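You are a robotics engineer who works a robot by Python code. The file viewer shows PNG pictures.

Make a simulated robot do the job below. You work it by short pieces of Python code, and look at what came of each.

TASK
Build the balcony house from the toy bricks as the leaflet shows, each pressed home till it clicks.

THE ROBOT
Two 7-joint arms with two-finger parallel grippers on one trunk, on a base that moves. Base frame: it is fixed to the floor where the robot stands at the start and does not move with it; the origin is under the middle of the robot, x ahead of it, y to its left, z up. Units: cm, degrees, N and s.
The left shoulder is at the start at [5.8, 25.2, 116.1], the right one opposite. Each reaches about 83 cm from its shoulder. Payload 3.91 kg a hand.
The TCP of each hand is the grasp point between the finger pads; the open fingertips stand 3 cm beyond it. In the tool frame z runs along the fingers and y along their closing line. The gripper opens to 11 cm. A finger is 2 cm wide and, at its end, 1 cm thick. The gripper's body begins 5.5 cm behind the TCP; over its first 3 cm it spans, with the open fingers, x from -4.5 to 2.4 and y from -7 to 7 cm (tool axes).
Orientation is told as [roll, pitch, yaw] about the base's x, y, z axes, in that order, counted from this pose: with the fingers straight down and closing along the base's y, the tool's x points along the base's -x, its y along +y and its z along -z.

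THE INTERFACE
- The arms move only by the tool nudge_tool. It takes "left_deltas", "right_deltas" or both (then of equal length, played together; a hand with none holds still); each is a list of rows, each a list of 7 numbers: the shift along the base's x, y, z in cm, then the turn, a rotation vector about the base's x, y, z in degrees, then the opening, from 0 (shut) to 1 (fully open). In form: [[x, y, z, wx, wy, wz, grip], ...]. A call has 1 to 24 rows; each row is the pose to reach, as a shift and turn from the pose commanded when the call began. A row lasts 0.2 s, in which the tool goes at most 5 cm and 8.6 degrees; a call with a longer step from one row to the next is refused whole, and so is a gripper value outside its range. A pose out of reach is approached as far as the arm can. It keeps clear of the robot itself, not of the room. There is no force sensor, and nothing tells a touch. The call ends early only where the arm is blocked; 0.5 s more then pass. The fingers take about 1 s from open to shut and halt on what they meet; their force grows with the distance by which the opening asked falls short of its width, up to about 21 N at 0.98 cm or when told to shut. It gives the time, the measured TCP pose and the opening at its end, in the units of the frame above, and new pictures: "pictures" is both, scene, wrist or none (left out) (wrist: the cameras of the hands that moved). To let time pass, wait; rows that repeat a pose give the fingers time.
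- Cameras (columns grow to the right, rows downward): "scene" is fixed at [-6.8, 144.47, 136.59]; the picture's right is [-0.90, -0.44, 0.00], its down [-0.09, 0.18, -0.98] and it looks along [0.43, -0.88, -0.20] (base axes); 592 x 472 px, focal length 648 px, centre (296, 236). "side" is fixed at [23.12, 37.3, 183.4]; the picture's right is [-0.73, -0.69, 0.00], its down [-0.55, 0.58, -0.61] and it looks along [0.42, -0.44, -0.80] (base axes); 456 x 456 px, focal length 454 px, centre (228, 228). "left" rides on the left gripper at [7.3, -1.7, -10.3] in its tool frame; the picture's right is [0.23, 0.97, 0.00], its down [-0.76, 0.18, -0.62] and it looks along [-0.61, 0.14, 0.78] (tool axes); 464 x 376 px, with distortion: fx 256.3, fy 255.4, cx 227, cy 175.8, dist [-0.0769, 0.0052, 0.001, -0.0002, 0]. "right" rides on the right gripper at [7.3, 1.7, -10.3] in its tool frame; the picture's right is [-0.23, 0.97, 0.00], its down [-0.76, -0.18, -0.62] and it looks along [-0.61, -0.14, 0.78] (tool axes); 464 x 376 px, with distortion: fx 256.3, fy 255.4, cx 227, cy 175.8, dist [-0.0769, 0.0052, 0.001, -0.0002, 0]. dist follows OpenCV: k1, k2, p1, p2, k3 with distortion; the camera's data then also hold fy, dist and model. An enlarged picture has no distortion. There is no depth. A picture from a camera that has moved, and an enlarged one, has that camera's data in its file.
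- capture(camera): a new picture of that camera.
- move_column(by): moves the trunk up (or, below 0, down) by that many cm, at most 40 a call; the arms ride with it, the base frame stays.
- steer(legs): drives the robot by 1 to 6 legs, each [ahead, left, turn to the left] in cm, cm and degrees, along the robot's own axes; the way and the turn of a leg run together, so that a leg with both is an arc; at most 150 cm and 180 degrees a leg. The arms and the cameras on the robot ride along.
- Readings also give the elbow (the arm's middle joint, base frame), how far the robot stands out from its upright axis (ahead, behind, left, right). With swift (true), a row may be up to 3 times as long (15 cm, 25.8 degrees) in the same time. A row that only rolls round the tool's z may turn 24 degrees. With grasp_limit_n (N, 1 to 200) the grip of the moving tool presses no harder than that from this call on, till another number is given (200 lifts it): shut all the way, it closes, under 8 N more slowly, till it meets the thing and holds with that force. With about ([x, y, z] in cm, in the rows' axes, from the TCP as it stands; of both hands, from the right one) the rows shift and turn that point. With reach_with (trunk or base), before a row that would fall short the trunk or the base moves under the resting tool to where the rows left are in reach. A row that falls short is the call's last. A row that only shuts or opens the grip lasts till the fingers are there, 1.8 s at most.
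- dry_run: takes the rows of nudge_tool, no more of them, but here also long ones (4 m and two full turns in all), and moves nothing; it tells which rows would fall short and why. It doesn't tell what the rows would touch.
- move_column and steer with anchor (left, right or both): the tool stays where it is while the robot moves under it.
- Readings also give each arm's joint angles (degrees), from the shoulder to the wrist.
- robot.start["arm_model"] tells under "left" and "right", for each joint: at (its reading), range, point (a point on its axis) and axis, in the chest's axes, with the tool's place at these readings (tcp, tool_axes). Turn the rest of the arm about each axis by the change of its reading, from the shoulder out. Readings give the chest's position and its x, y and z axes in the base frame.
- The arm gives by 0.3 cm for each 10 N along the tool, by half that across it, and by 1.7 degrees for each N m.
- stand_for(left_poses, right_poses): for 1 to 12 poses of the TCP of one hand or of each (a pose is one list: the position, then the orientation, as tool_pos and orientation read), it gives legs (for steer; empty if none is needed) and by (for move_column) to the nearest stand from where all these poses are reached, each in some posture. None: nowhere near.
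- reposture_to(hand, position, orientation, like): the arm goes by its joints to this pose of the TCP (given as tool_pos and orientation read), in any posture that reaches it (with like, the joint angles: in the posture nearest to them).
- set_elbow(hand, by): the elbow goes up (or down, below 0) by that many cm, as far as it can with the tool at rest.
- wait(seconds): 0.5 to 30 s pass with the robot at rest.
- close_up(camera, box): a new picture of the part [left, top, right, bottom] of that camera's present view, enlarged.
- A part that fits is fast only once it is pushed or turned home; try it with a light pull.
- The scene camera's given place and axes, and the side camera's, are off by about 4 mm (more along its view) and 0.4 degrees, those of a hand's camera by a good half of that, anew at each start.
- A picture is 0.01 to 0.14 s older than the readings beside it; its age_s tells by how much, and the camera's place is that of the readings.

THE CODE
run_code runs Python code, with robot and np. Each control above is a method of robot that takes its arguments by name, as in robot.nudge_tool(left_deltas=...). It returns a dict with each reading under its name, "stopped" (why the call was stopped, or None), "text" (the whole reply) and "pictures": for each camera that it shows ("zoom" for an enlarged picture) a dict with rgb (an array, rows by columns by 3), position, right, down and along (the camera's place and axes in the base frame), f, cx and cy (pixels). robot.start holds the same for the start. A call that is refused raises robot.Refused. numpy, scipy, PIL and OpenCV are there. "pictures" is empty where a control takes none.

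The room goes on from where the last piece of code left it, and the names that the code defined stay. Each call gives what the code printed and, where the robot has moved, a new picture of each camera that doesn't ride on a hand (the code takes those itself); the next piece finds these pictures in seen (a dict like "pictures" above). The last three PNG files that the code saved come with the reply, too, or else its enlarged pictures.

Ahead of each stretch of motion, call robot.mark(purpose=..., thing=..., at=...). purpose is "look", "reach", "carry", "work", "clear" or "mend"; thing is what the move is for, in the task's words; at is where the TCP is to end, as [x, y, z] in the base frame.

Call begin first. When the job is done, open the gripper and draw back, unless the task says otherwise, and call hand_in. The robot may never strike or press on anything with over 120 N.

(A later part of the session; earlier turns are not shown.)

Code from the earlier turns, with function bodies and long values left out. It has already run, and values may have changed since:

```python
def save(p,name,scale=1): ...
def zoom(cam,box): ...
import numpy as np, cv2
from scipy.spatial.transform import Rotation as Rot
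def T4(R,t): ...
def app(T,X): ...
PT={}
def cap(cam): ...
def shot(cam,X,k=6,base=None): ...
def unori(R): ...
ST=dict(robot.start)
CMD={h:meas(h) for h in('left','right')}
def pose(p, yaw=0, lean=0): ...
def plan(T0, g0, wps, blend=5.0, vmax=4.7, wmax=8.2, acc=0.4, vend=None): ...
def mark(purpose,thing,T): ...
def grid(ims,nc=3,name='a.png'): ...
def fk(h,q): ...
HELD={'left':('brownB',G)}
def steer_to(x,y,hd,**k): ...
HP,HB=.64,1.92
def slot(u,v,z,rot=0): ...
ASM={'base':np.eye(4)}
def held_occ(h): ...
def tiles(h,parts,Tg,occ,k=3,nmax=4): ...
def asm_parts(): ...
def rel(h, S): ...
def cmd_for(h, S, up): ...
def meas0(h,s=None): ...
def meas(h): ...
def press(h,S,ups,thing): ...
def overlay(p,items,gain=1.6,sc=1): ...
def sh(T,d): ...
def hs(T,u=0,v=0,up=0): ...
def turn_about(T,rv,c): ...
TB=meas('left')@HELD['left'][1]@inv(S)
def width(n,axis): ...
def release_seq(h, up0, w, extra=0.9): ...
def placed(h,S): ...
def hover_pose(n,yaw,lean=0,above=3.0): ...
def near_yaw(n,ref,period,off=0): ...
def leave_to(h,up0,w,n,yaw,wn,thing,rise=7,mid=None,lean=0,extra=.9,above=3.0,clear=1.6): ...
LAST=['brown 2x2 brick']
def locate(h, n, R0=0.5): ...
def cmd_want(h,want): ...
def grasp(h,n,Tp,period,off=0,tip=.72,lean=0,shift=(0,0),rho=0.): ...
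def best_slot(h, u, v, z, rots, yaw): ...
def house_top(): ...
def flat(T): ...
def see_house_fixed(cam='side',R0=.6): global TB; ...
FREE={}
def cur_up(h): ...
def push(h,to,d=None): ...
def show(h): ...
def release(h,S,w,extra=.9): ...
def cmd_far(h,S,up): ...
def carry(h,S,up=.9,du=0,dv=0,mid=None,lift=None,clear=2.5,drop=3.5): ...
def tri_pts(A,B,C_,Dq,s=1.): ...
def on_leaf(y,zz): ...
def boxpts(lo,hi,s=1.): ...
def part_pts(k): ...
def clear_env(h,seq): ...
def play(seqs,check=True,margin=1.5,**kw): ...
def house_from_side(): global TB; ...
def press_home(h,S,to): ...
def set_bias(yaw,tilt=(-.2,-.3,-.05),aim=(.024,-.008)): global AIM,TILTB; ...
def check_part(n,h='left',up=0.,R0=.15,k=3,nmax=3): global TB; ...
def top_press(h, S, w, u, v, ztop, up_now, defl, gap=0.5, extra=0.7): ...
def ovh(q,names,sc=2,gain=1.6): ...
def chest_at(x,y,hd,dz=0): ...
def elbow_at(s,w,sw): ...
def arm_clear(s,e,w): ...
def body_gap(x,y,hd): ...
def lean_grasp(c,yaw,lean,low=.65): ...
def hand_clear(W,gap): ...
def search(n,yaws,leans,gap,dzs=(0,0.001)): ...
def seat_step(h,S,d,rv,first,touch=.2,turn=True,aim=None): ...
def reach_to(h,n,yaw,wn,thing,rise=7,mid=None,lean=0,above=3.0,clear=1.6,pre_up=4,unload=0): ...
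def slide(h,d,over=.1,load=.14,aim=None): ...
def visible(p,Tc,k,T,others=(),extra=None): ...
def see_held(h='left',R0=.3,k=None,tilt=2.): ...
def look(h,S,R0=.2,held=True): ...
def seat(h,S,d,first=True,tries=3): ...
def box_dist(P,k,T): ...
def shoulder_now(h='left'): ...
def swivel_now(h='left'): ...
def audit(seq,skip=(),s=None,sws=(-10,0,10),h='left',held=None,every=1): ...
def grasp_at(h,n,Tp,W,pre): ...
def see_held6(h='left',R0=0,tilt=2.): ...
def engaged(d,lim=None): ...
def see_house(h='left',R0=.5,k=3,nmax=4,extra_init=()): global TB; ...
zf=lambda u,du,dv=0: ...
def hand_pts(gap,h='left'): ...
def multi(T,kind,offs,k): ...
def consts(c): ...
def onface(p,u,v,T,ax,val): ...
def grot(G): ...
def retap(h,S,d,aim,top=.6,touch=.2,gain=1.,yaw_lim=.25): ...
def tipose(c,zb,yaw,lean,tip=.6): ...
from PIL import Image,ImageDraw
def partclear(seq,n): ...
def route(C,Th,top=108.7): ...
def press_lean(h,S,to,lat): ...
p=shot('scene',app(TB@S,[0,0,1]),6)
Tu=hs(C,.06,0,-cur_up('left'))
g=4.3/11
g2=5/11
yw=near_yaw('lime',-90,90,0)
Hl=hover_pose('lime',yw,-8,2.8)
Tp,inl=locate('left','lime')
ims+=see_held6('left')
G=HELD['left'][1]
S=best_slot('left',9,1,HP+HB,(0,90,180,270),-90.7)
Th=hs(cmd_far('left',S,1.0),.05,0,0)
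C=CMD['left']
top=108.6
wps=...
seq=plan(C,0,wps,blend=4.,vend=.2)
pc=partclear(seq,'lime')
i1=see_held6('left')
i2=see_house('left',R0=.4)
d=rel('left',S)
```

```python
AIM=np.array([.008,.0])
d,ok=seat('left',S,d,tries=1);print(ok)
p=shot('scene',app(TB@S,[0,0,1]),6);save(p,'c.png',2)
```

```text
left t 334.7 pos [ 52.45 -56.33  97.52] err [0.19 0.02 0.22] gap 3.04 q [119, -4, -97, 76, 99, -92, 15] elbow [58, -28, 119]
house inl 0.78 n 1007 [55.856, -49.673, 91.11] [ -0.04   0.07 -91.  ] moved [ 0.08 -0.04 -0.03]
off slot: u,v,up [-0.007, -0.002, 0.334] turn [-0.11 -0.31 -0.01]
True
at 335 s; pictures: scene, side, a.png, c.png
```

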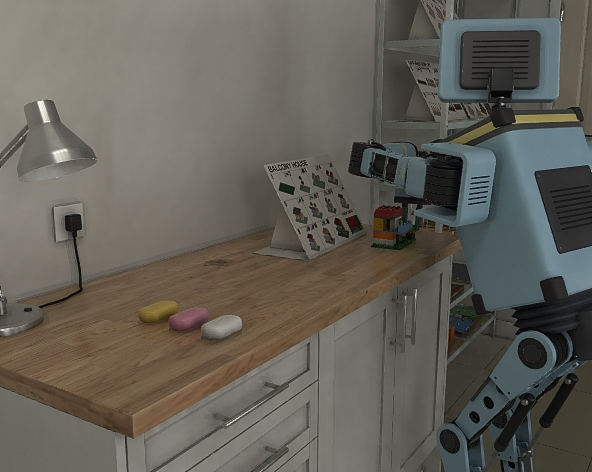

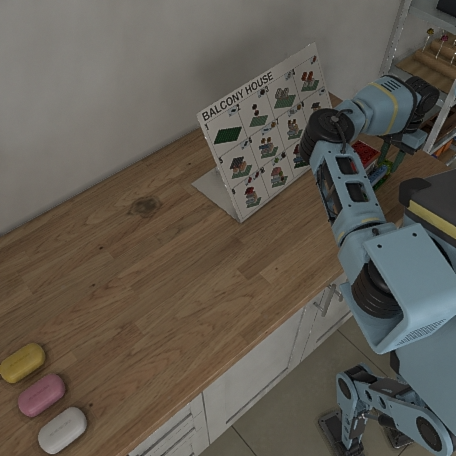

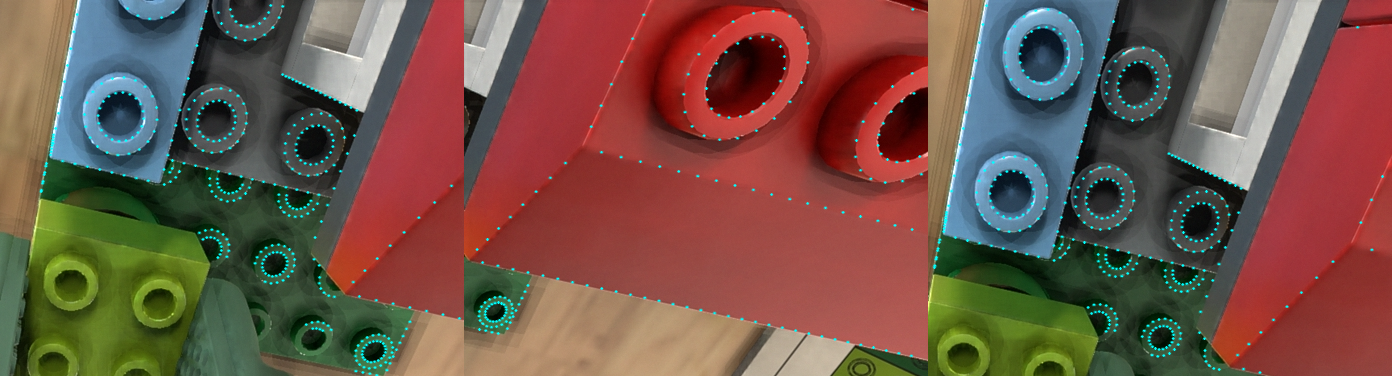

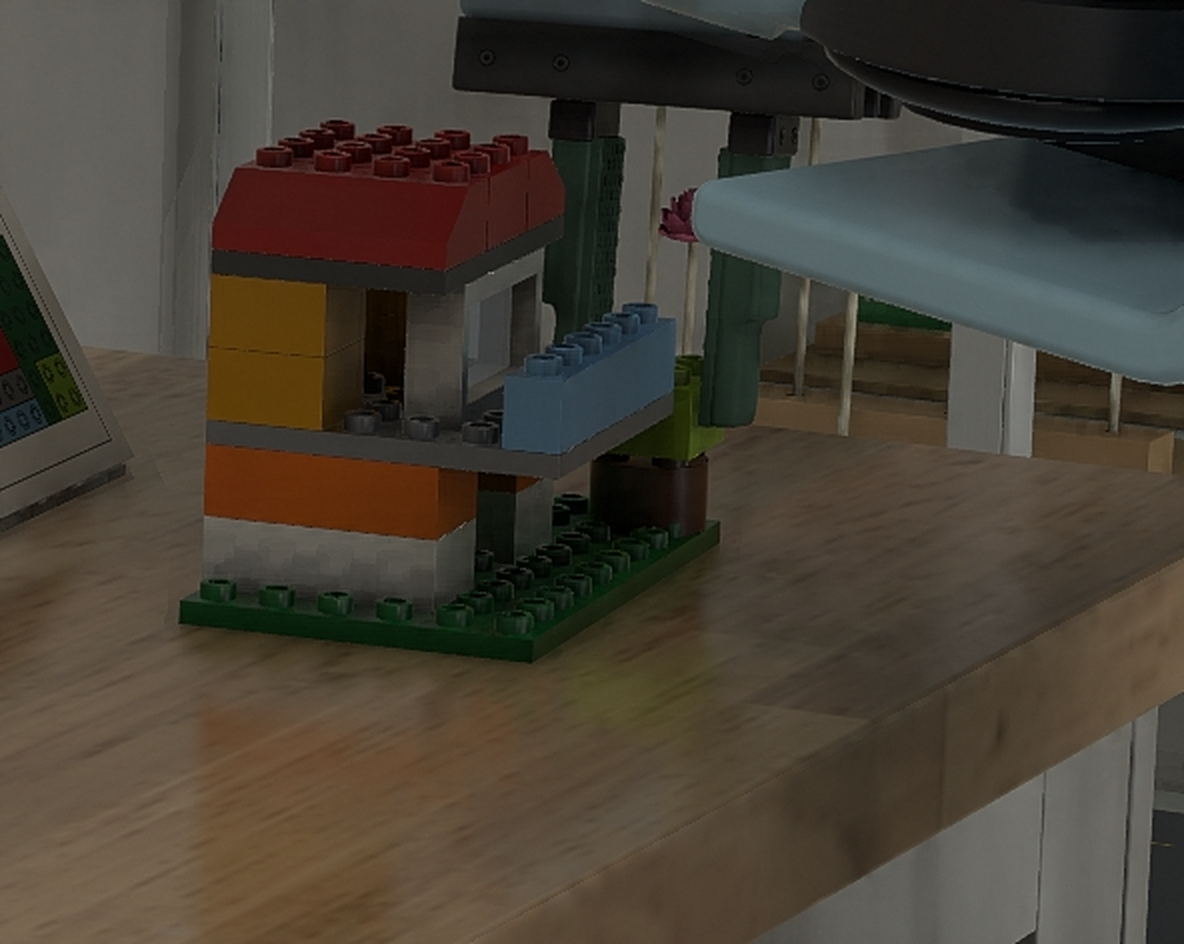

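```python
d=press_lean('left',S,-1.0,-.06)
p=shot('scene',app(TB@S,[0,0,1]),6);save(p,'c.png',2)
```

```text
left t 335.6 pos [ 52.43 -56.49  97.31] err [ 0.14 -0.15  1.03] gap 3.04 q [118, -4, -97, 76, 98, -91, 15] elbow [58, -29, 119]
held6 lime inl 0.83 n 204 [-0.1, 0.007, 3.489] slip [-0.    0.01  0.01] [-0.12  0.02 -0.1 ]
house inl 0.81 n 690 [55.819, -49.761, 91.088] [ -0.01   0.25 -90.96] moved [-0.04 -0.09 -0.02]
off slot: u,v,up [0.008, 0.004, -0.017] turn [ 0.27 -0.39  0.09]
at 336 s; pictures: scene, side, a.png, c.png
```

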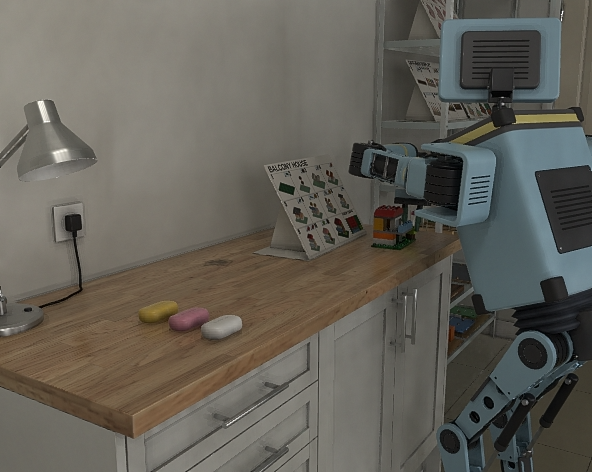

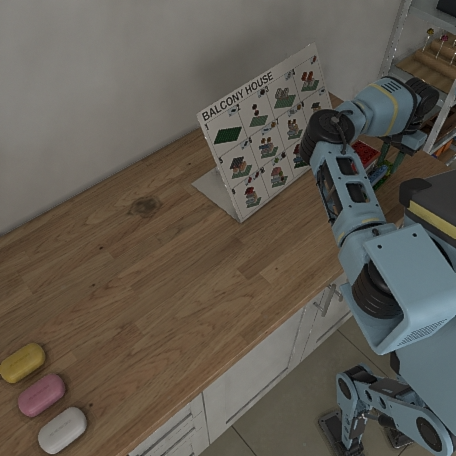

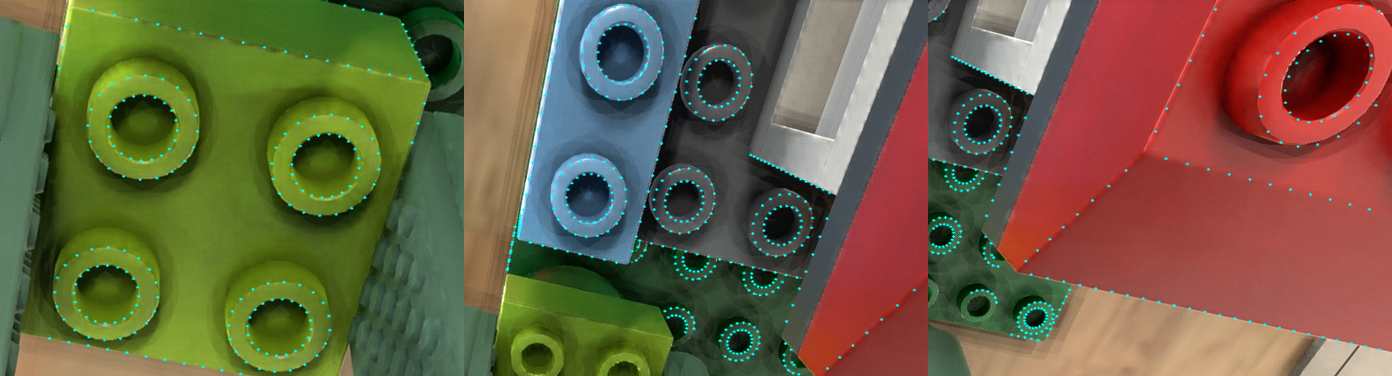

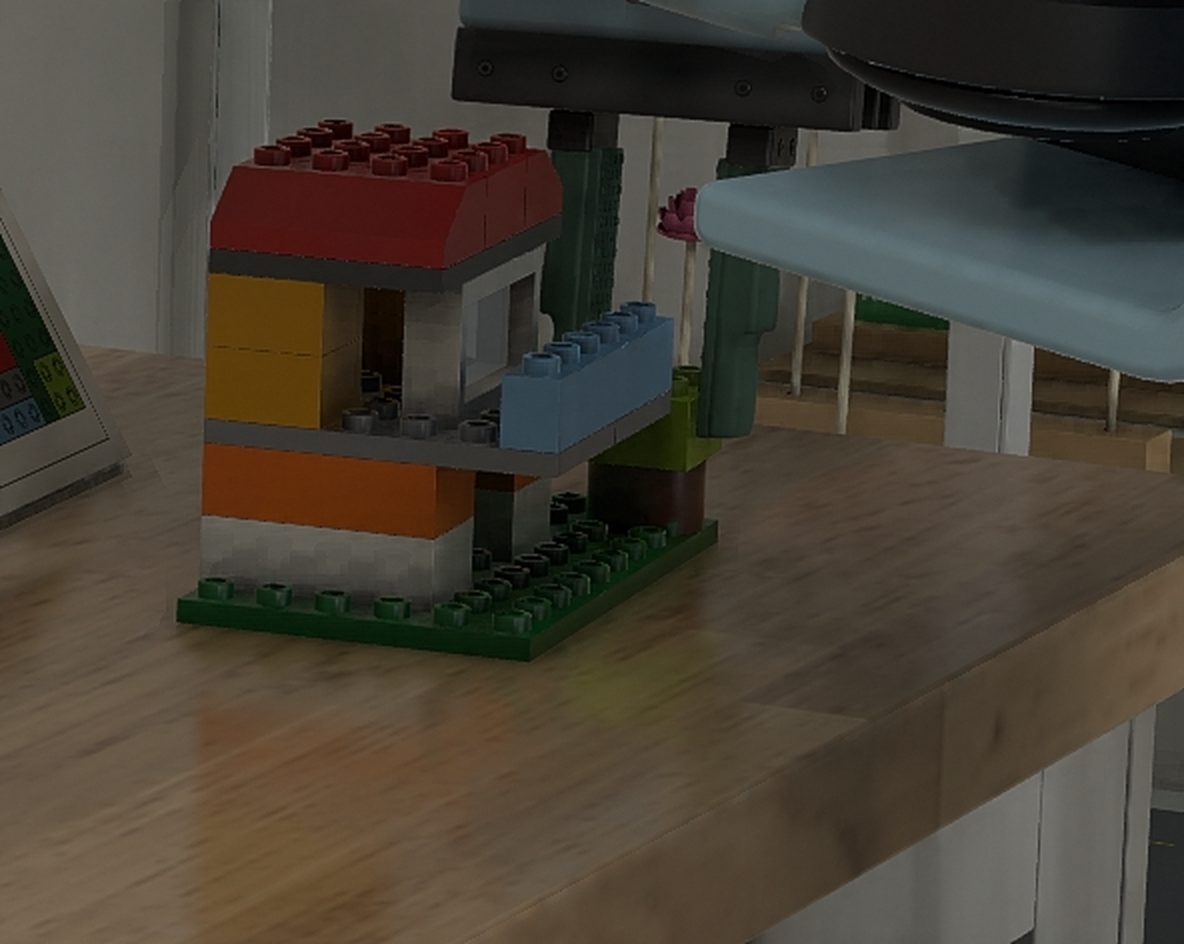

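```python
placed('left',S)
C=CMD['left'];Tu=hs(C,.06,0,-cur_up('left'));g=4.4/11
End=pose([59,-22,112],-85,8)
seq=plan(Tu,g,[(hs(Tu,.1,0,2.5),g),(hs(Tu,.8,0,12),5.5/11),(pose([55,-40,111],-90,-2),1.),(End,1.)],blend=4.5,vend=.3)
audit(seq,every=2)
mark('clear',LAST[0],End)
play({'left':[(Tu,0.),(Tu,g)]},check=False)
play({'left':seq})
house_from_side()
p=shot('side',app(TB,[0,0,5.5]),5.5);save(p,'s.png',2)
p=shot('scene',app(TB,[0,0,6]),6);save(p,'c.png',2)
p=cap('left');save(p,'l.png',2)
```

```text
0 [ 52.4 -56.5  98. ] leaf 13.1 wall 43.3 table 4.0/12.2 lime 0.5 d 54 arm [13.0, 15.4, 17.1]
2 [ 52.3 -56.9 105. ] leaf 15.8 wall 43.2 table 10.9/19.2 slopeB 2.6 d 55 arm [16.4, 17.2, 17.2]
4 [ 53.3 -50.7 109.8] leaf 16.5 wall 42.9 table 15.8/24.1 slopeB 3.8 d 50 arm [14.7, 16.5, 17.2]
6 [ 54.7 -41.8 110.8] leaf 15.0 wall 41.5 table 16.8/25.2 slopeA 4.9 d 43 arm [12.7, 15.1, 17.2]
8 [ 56.6 -32.9 111.4] leaf 13.8 wall 40.3 table 17.5/25.8 slopeA 11.2 d 37 arm [16.5, 17.2, 17.2]
10 [ 58.3 -25.1 111.8] leaf 12.8 wall 39.4 table 17.8/26.1 slopeA 17.7 d 34 arm [17.2, 17.2, 17.2]
12 [ 59. -22. 112.] leaf 12.4 wall 39.0 table 18.0/26.3 slopeA 20.5 d 33 arm [17.2, 17.2, 17.2]
left t 336.5 pos [ 52.32 -56.28  97.07] err [-0.09  0.01 -0.  ] gap 4.44 q [118, -4, -97, 77, 98, -91, 15] elbow [58, -28, 119]
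clearance leaflet, wall [12.41 39.02]
left t 339.5 pos [ 58.93 -21.88 111.94] err [-0.01 -0.14 -0.02] gap 10.98 q [128, 66, -78, 129, 111, -98, 7] elbow [57, 10, 122]
side house inl 0.89 [ 55.69 -49.79  91.05] -90.81 vs [ 55.82 -49.76  91.11] -90.96
at 340 s; pictures: scene, side, s.png, c.png, l.png
```

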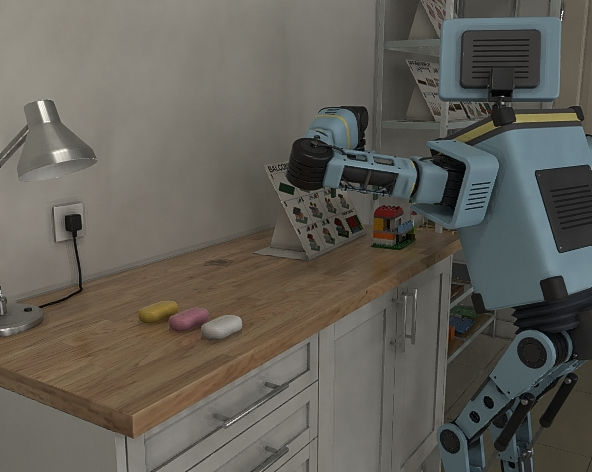

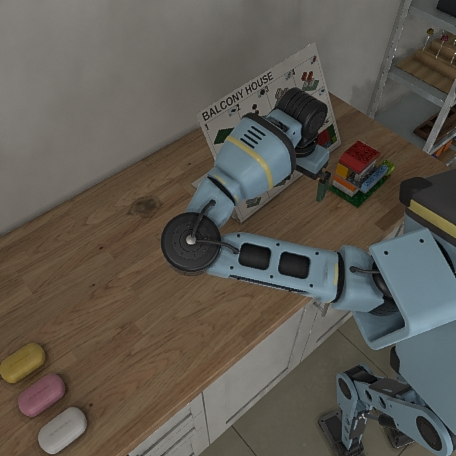

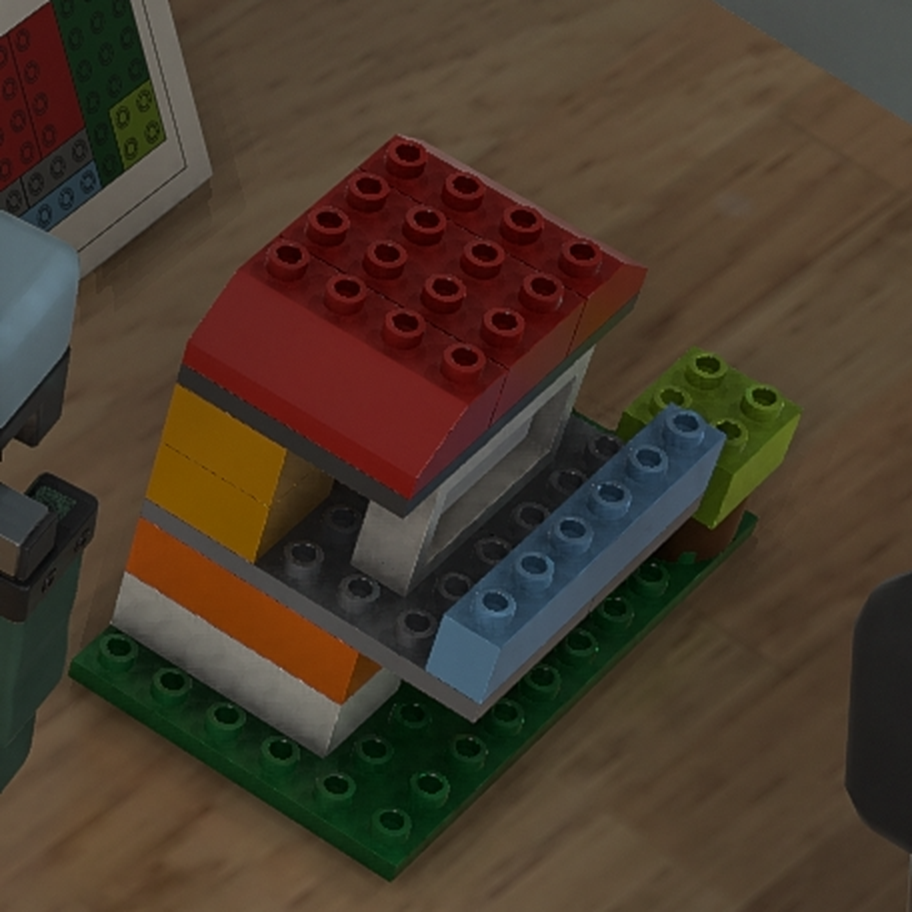

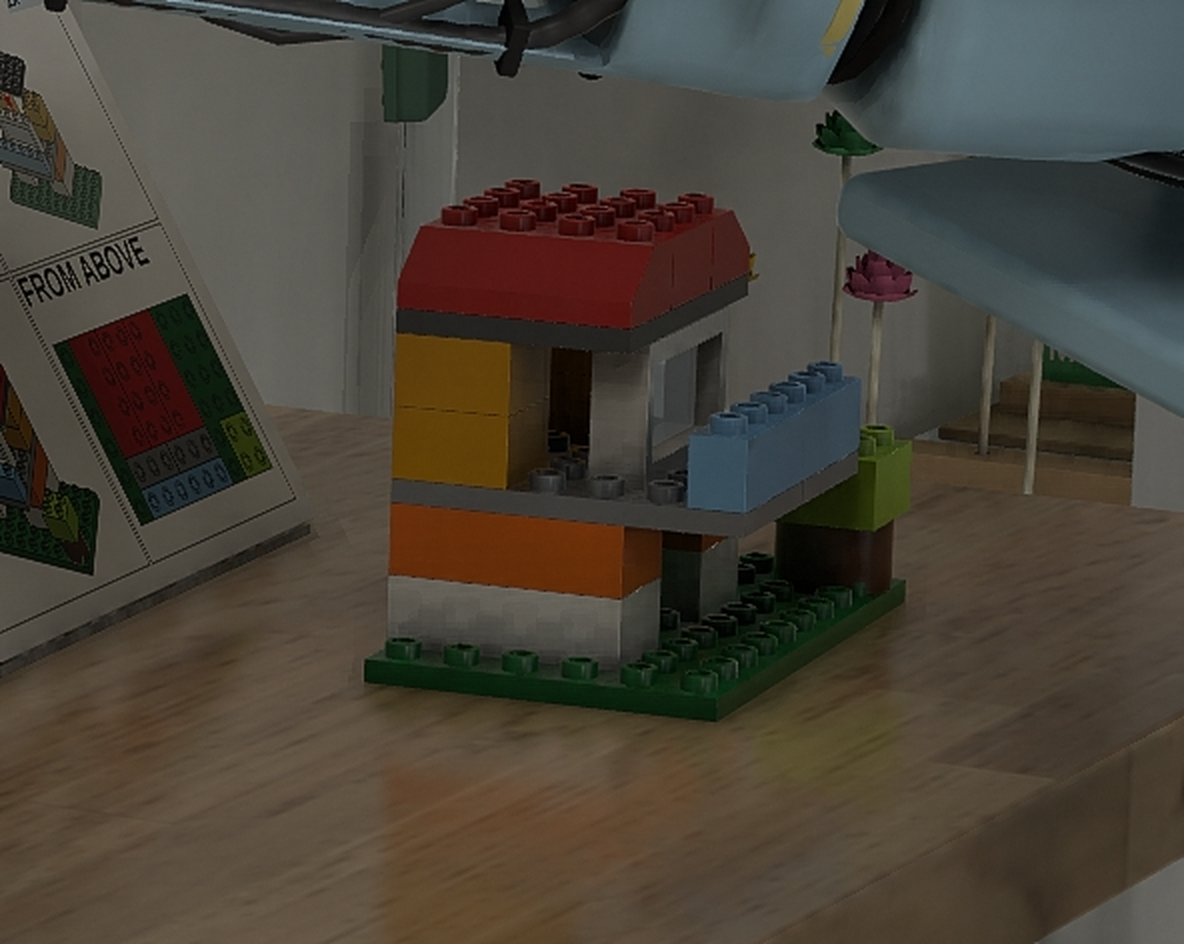

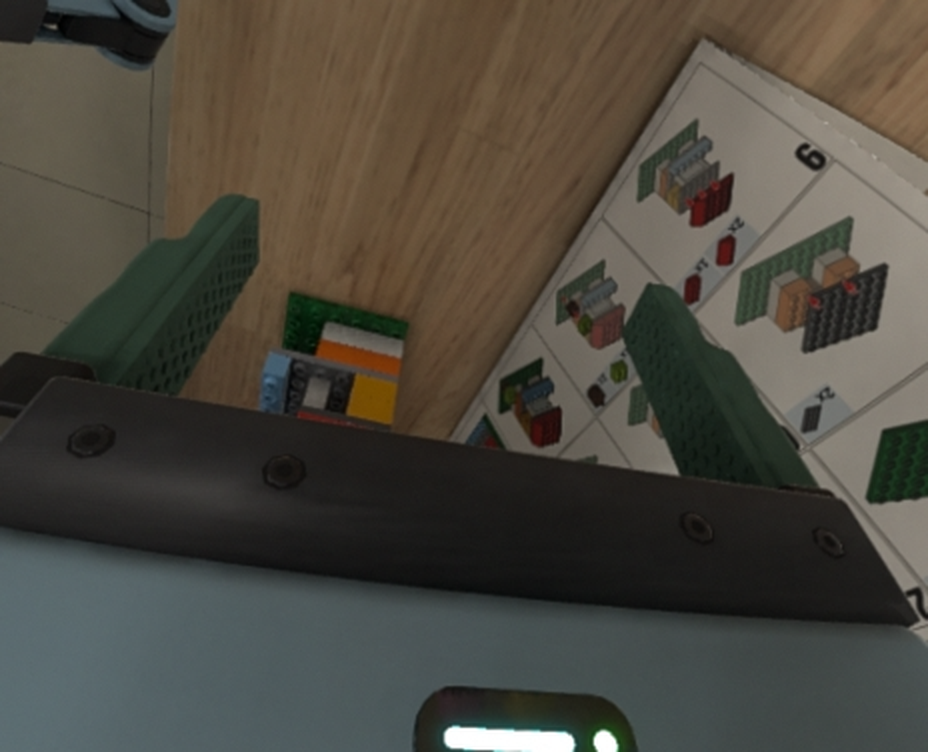

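```python
p=zoom('scene',[296,190,420,270]);im=np.clip(p['rgb'].astype(float)*1.7,0,255).astype(np.uint8)
Image.fromarray(im).resize((im.shape[1]*2,im.shape[0]*2),Image.LANCZOS).save('c.png')
a=robot.start['pictures'];rows=[]
for cam in('scene','side'):
    A=a[cam]['rgb'];B=cap(cam)['rgb'];r=np.hstack([A,B]);rows.append(np.pad(r,((0,0),(0,1184-r.shape[1]),(0,0))))
Image.fromarray(np.vstack(rows)).save('d.png')
p=zoom('left',[235,120,315,230]);im=np.clip(p['rgb'].astype(float)*1.5,0,255).astype(np.uint8)[::-1,::-1]
Image.fromarray(im).resize((im.shape[1]*2,im.shape[0]*2),Image.LANCZOS).save('l.png')
print(list(ASM),list(PT),ST['left_finger_gap'],ST['right_finger_gap'])
```

```text
['base', 'brownB', 'brownA', 'whiteA', 'whiteB', 'orangeB', 'orangeA', 'greyB', 'greyA', 'blue', 'yelA', 'yelB', 'yelC', 'yelD', 'window', 'black', 'red', 'slopeA', 'slopeB', 'round', 'lime'] [] 10.98 11.01
at 340 s; pictures: c.png, d.png, l.png
```

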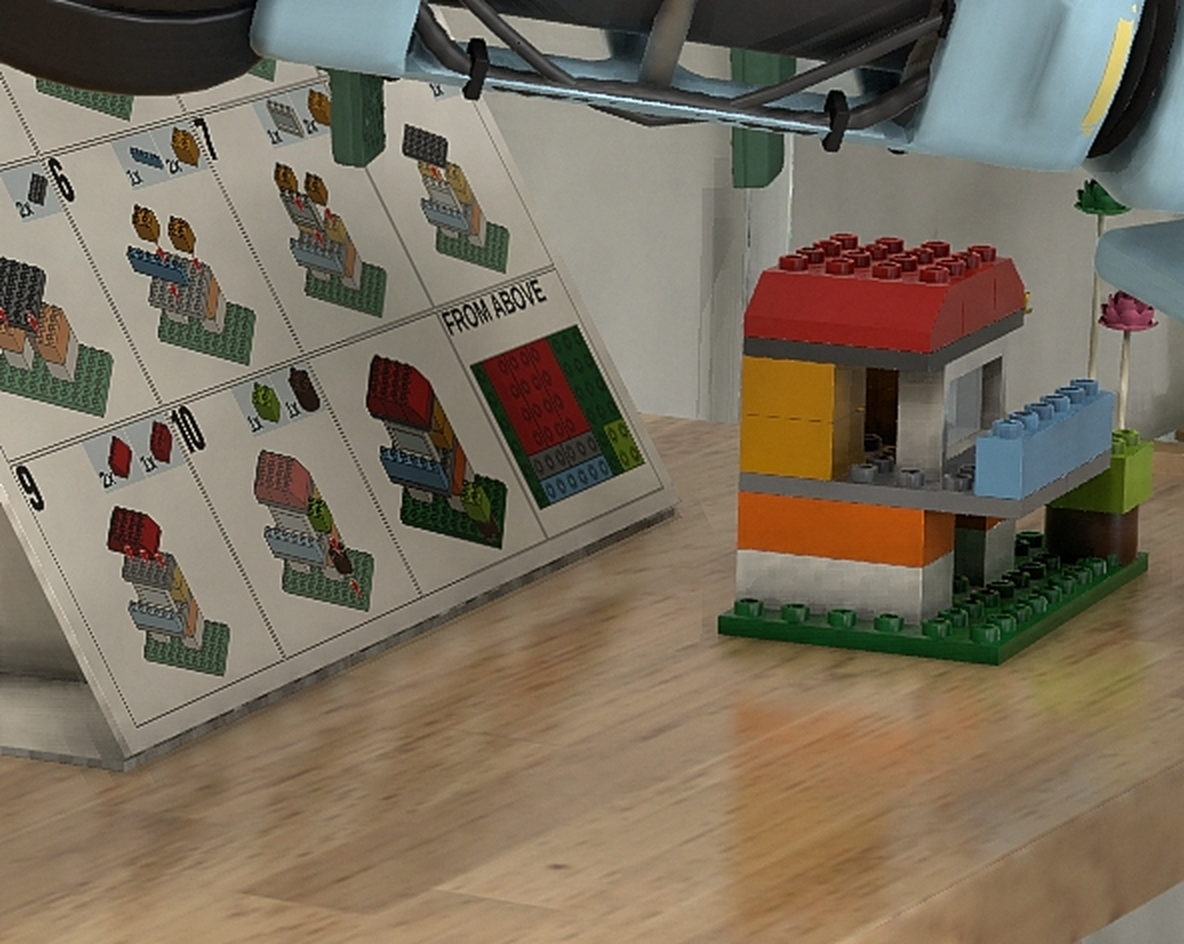

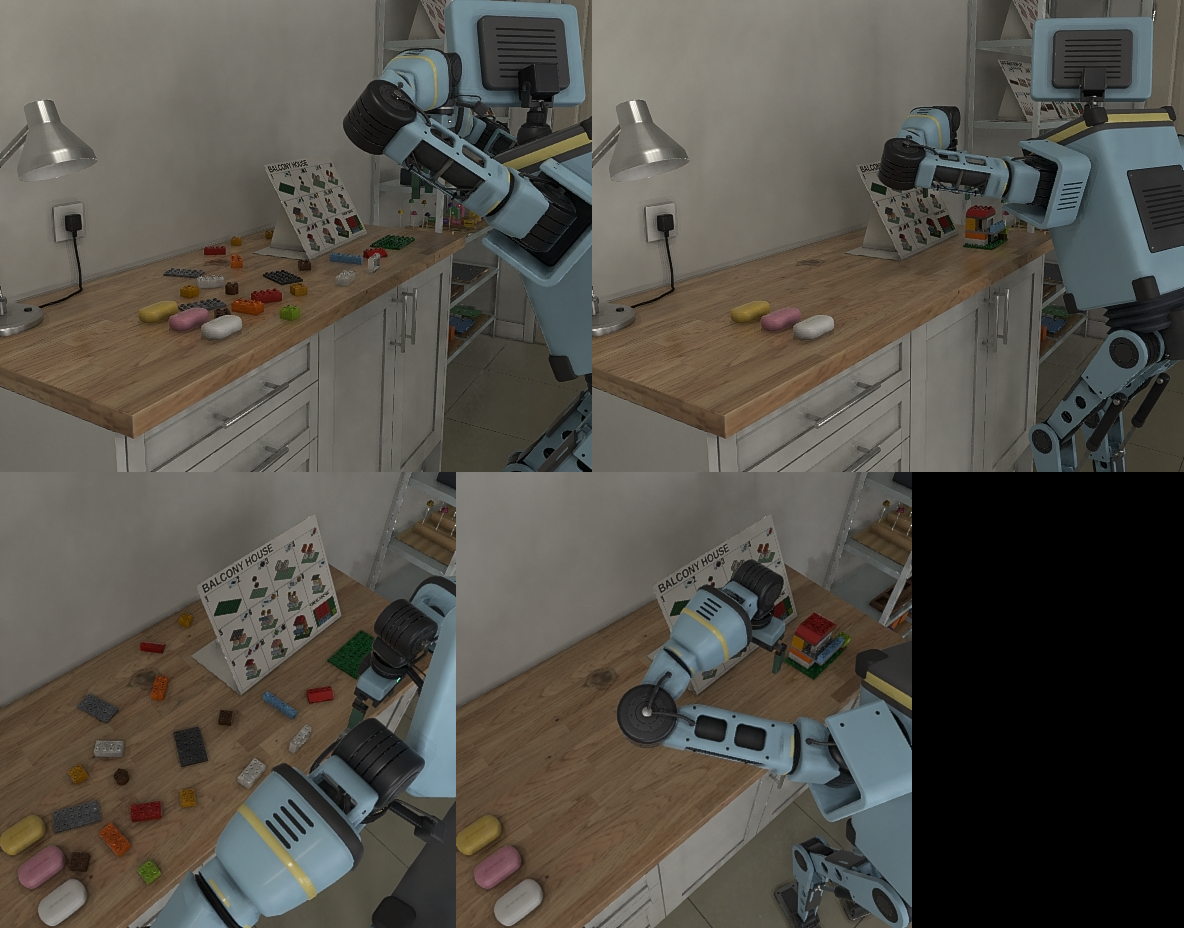

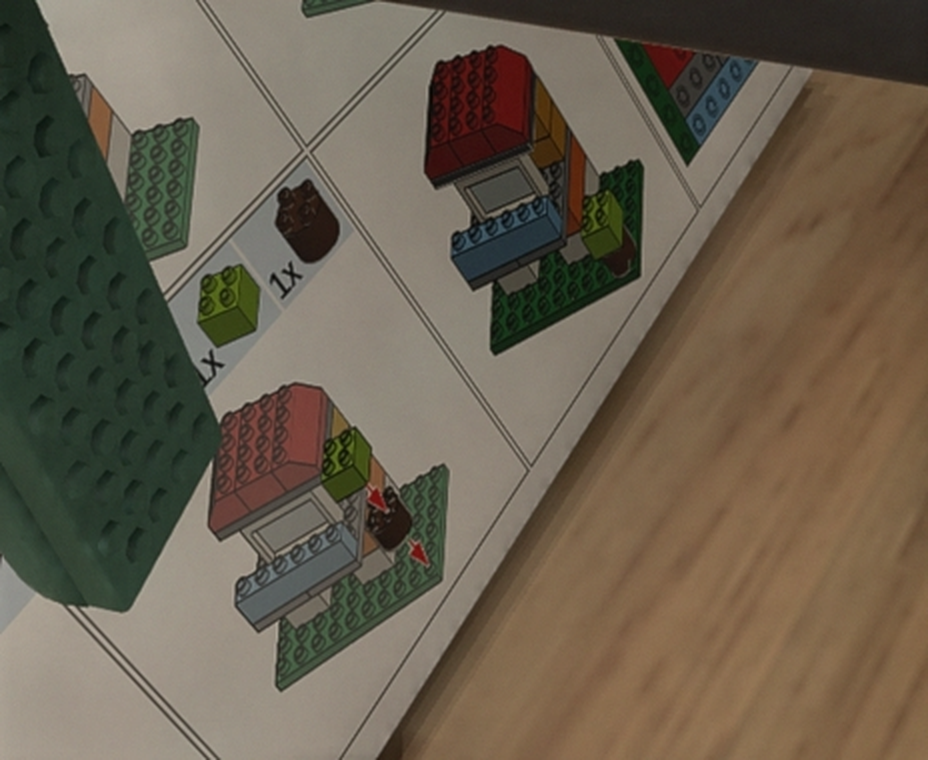

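Request:
hand_in()

```text
Handed in.
```

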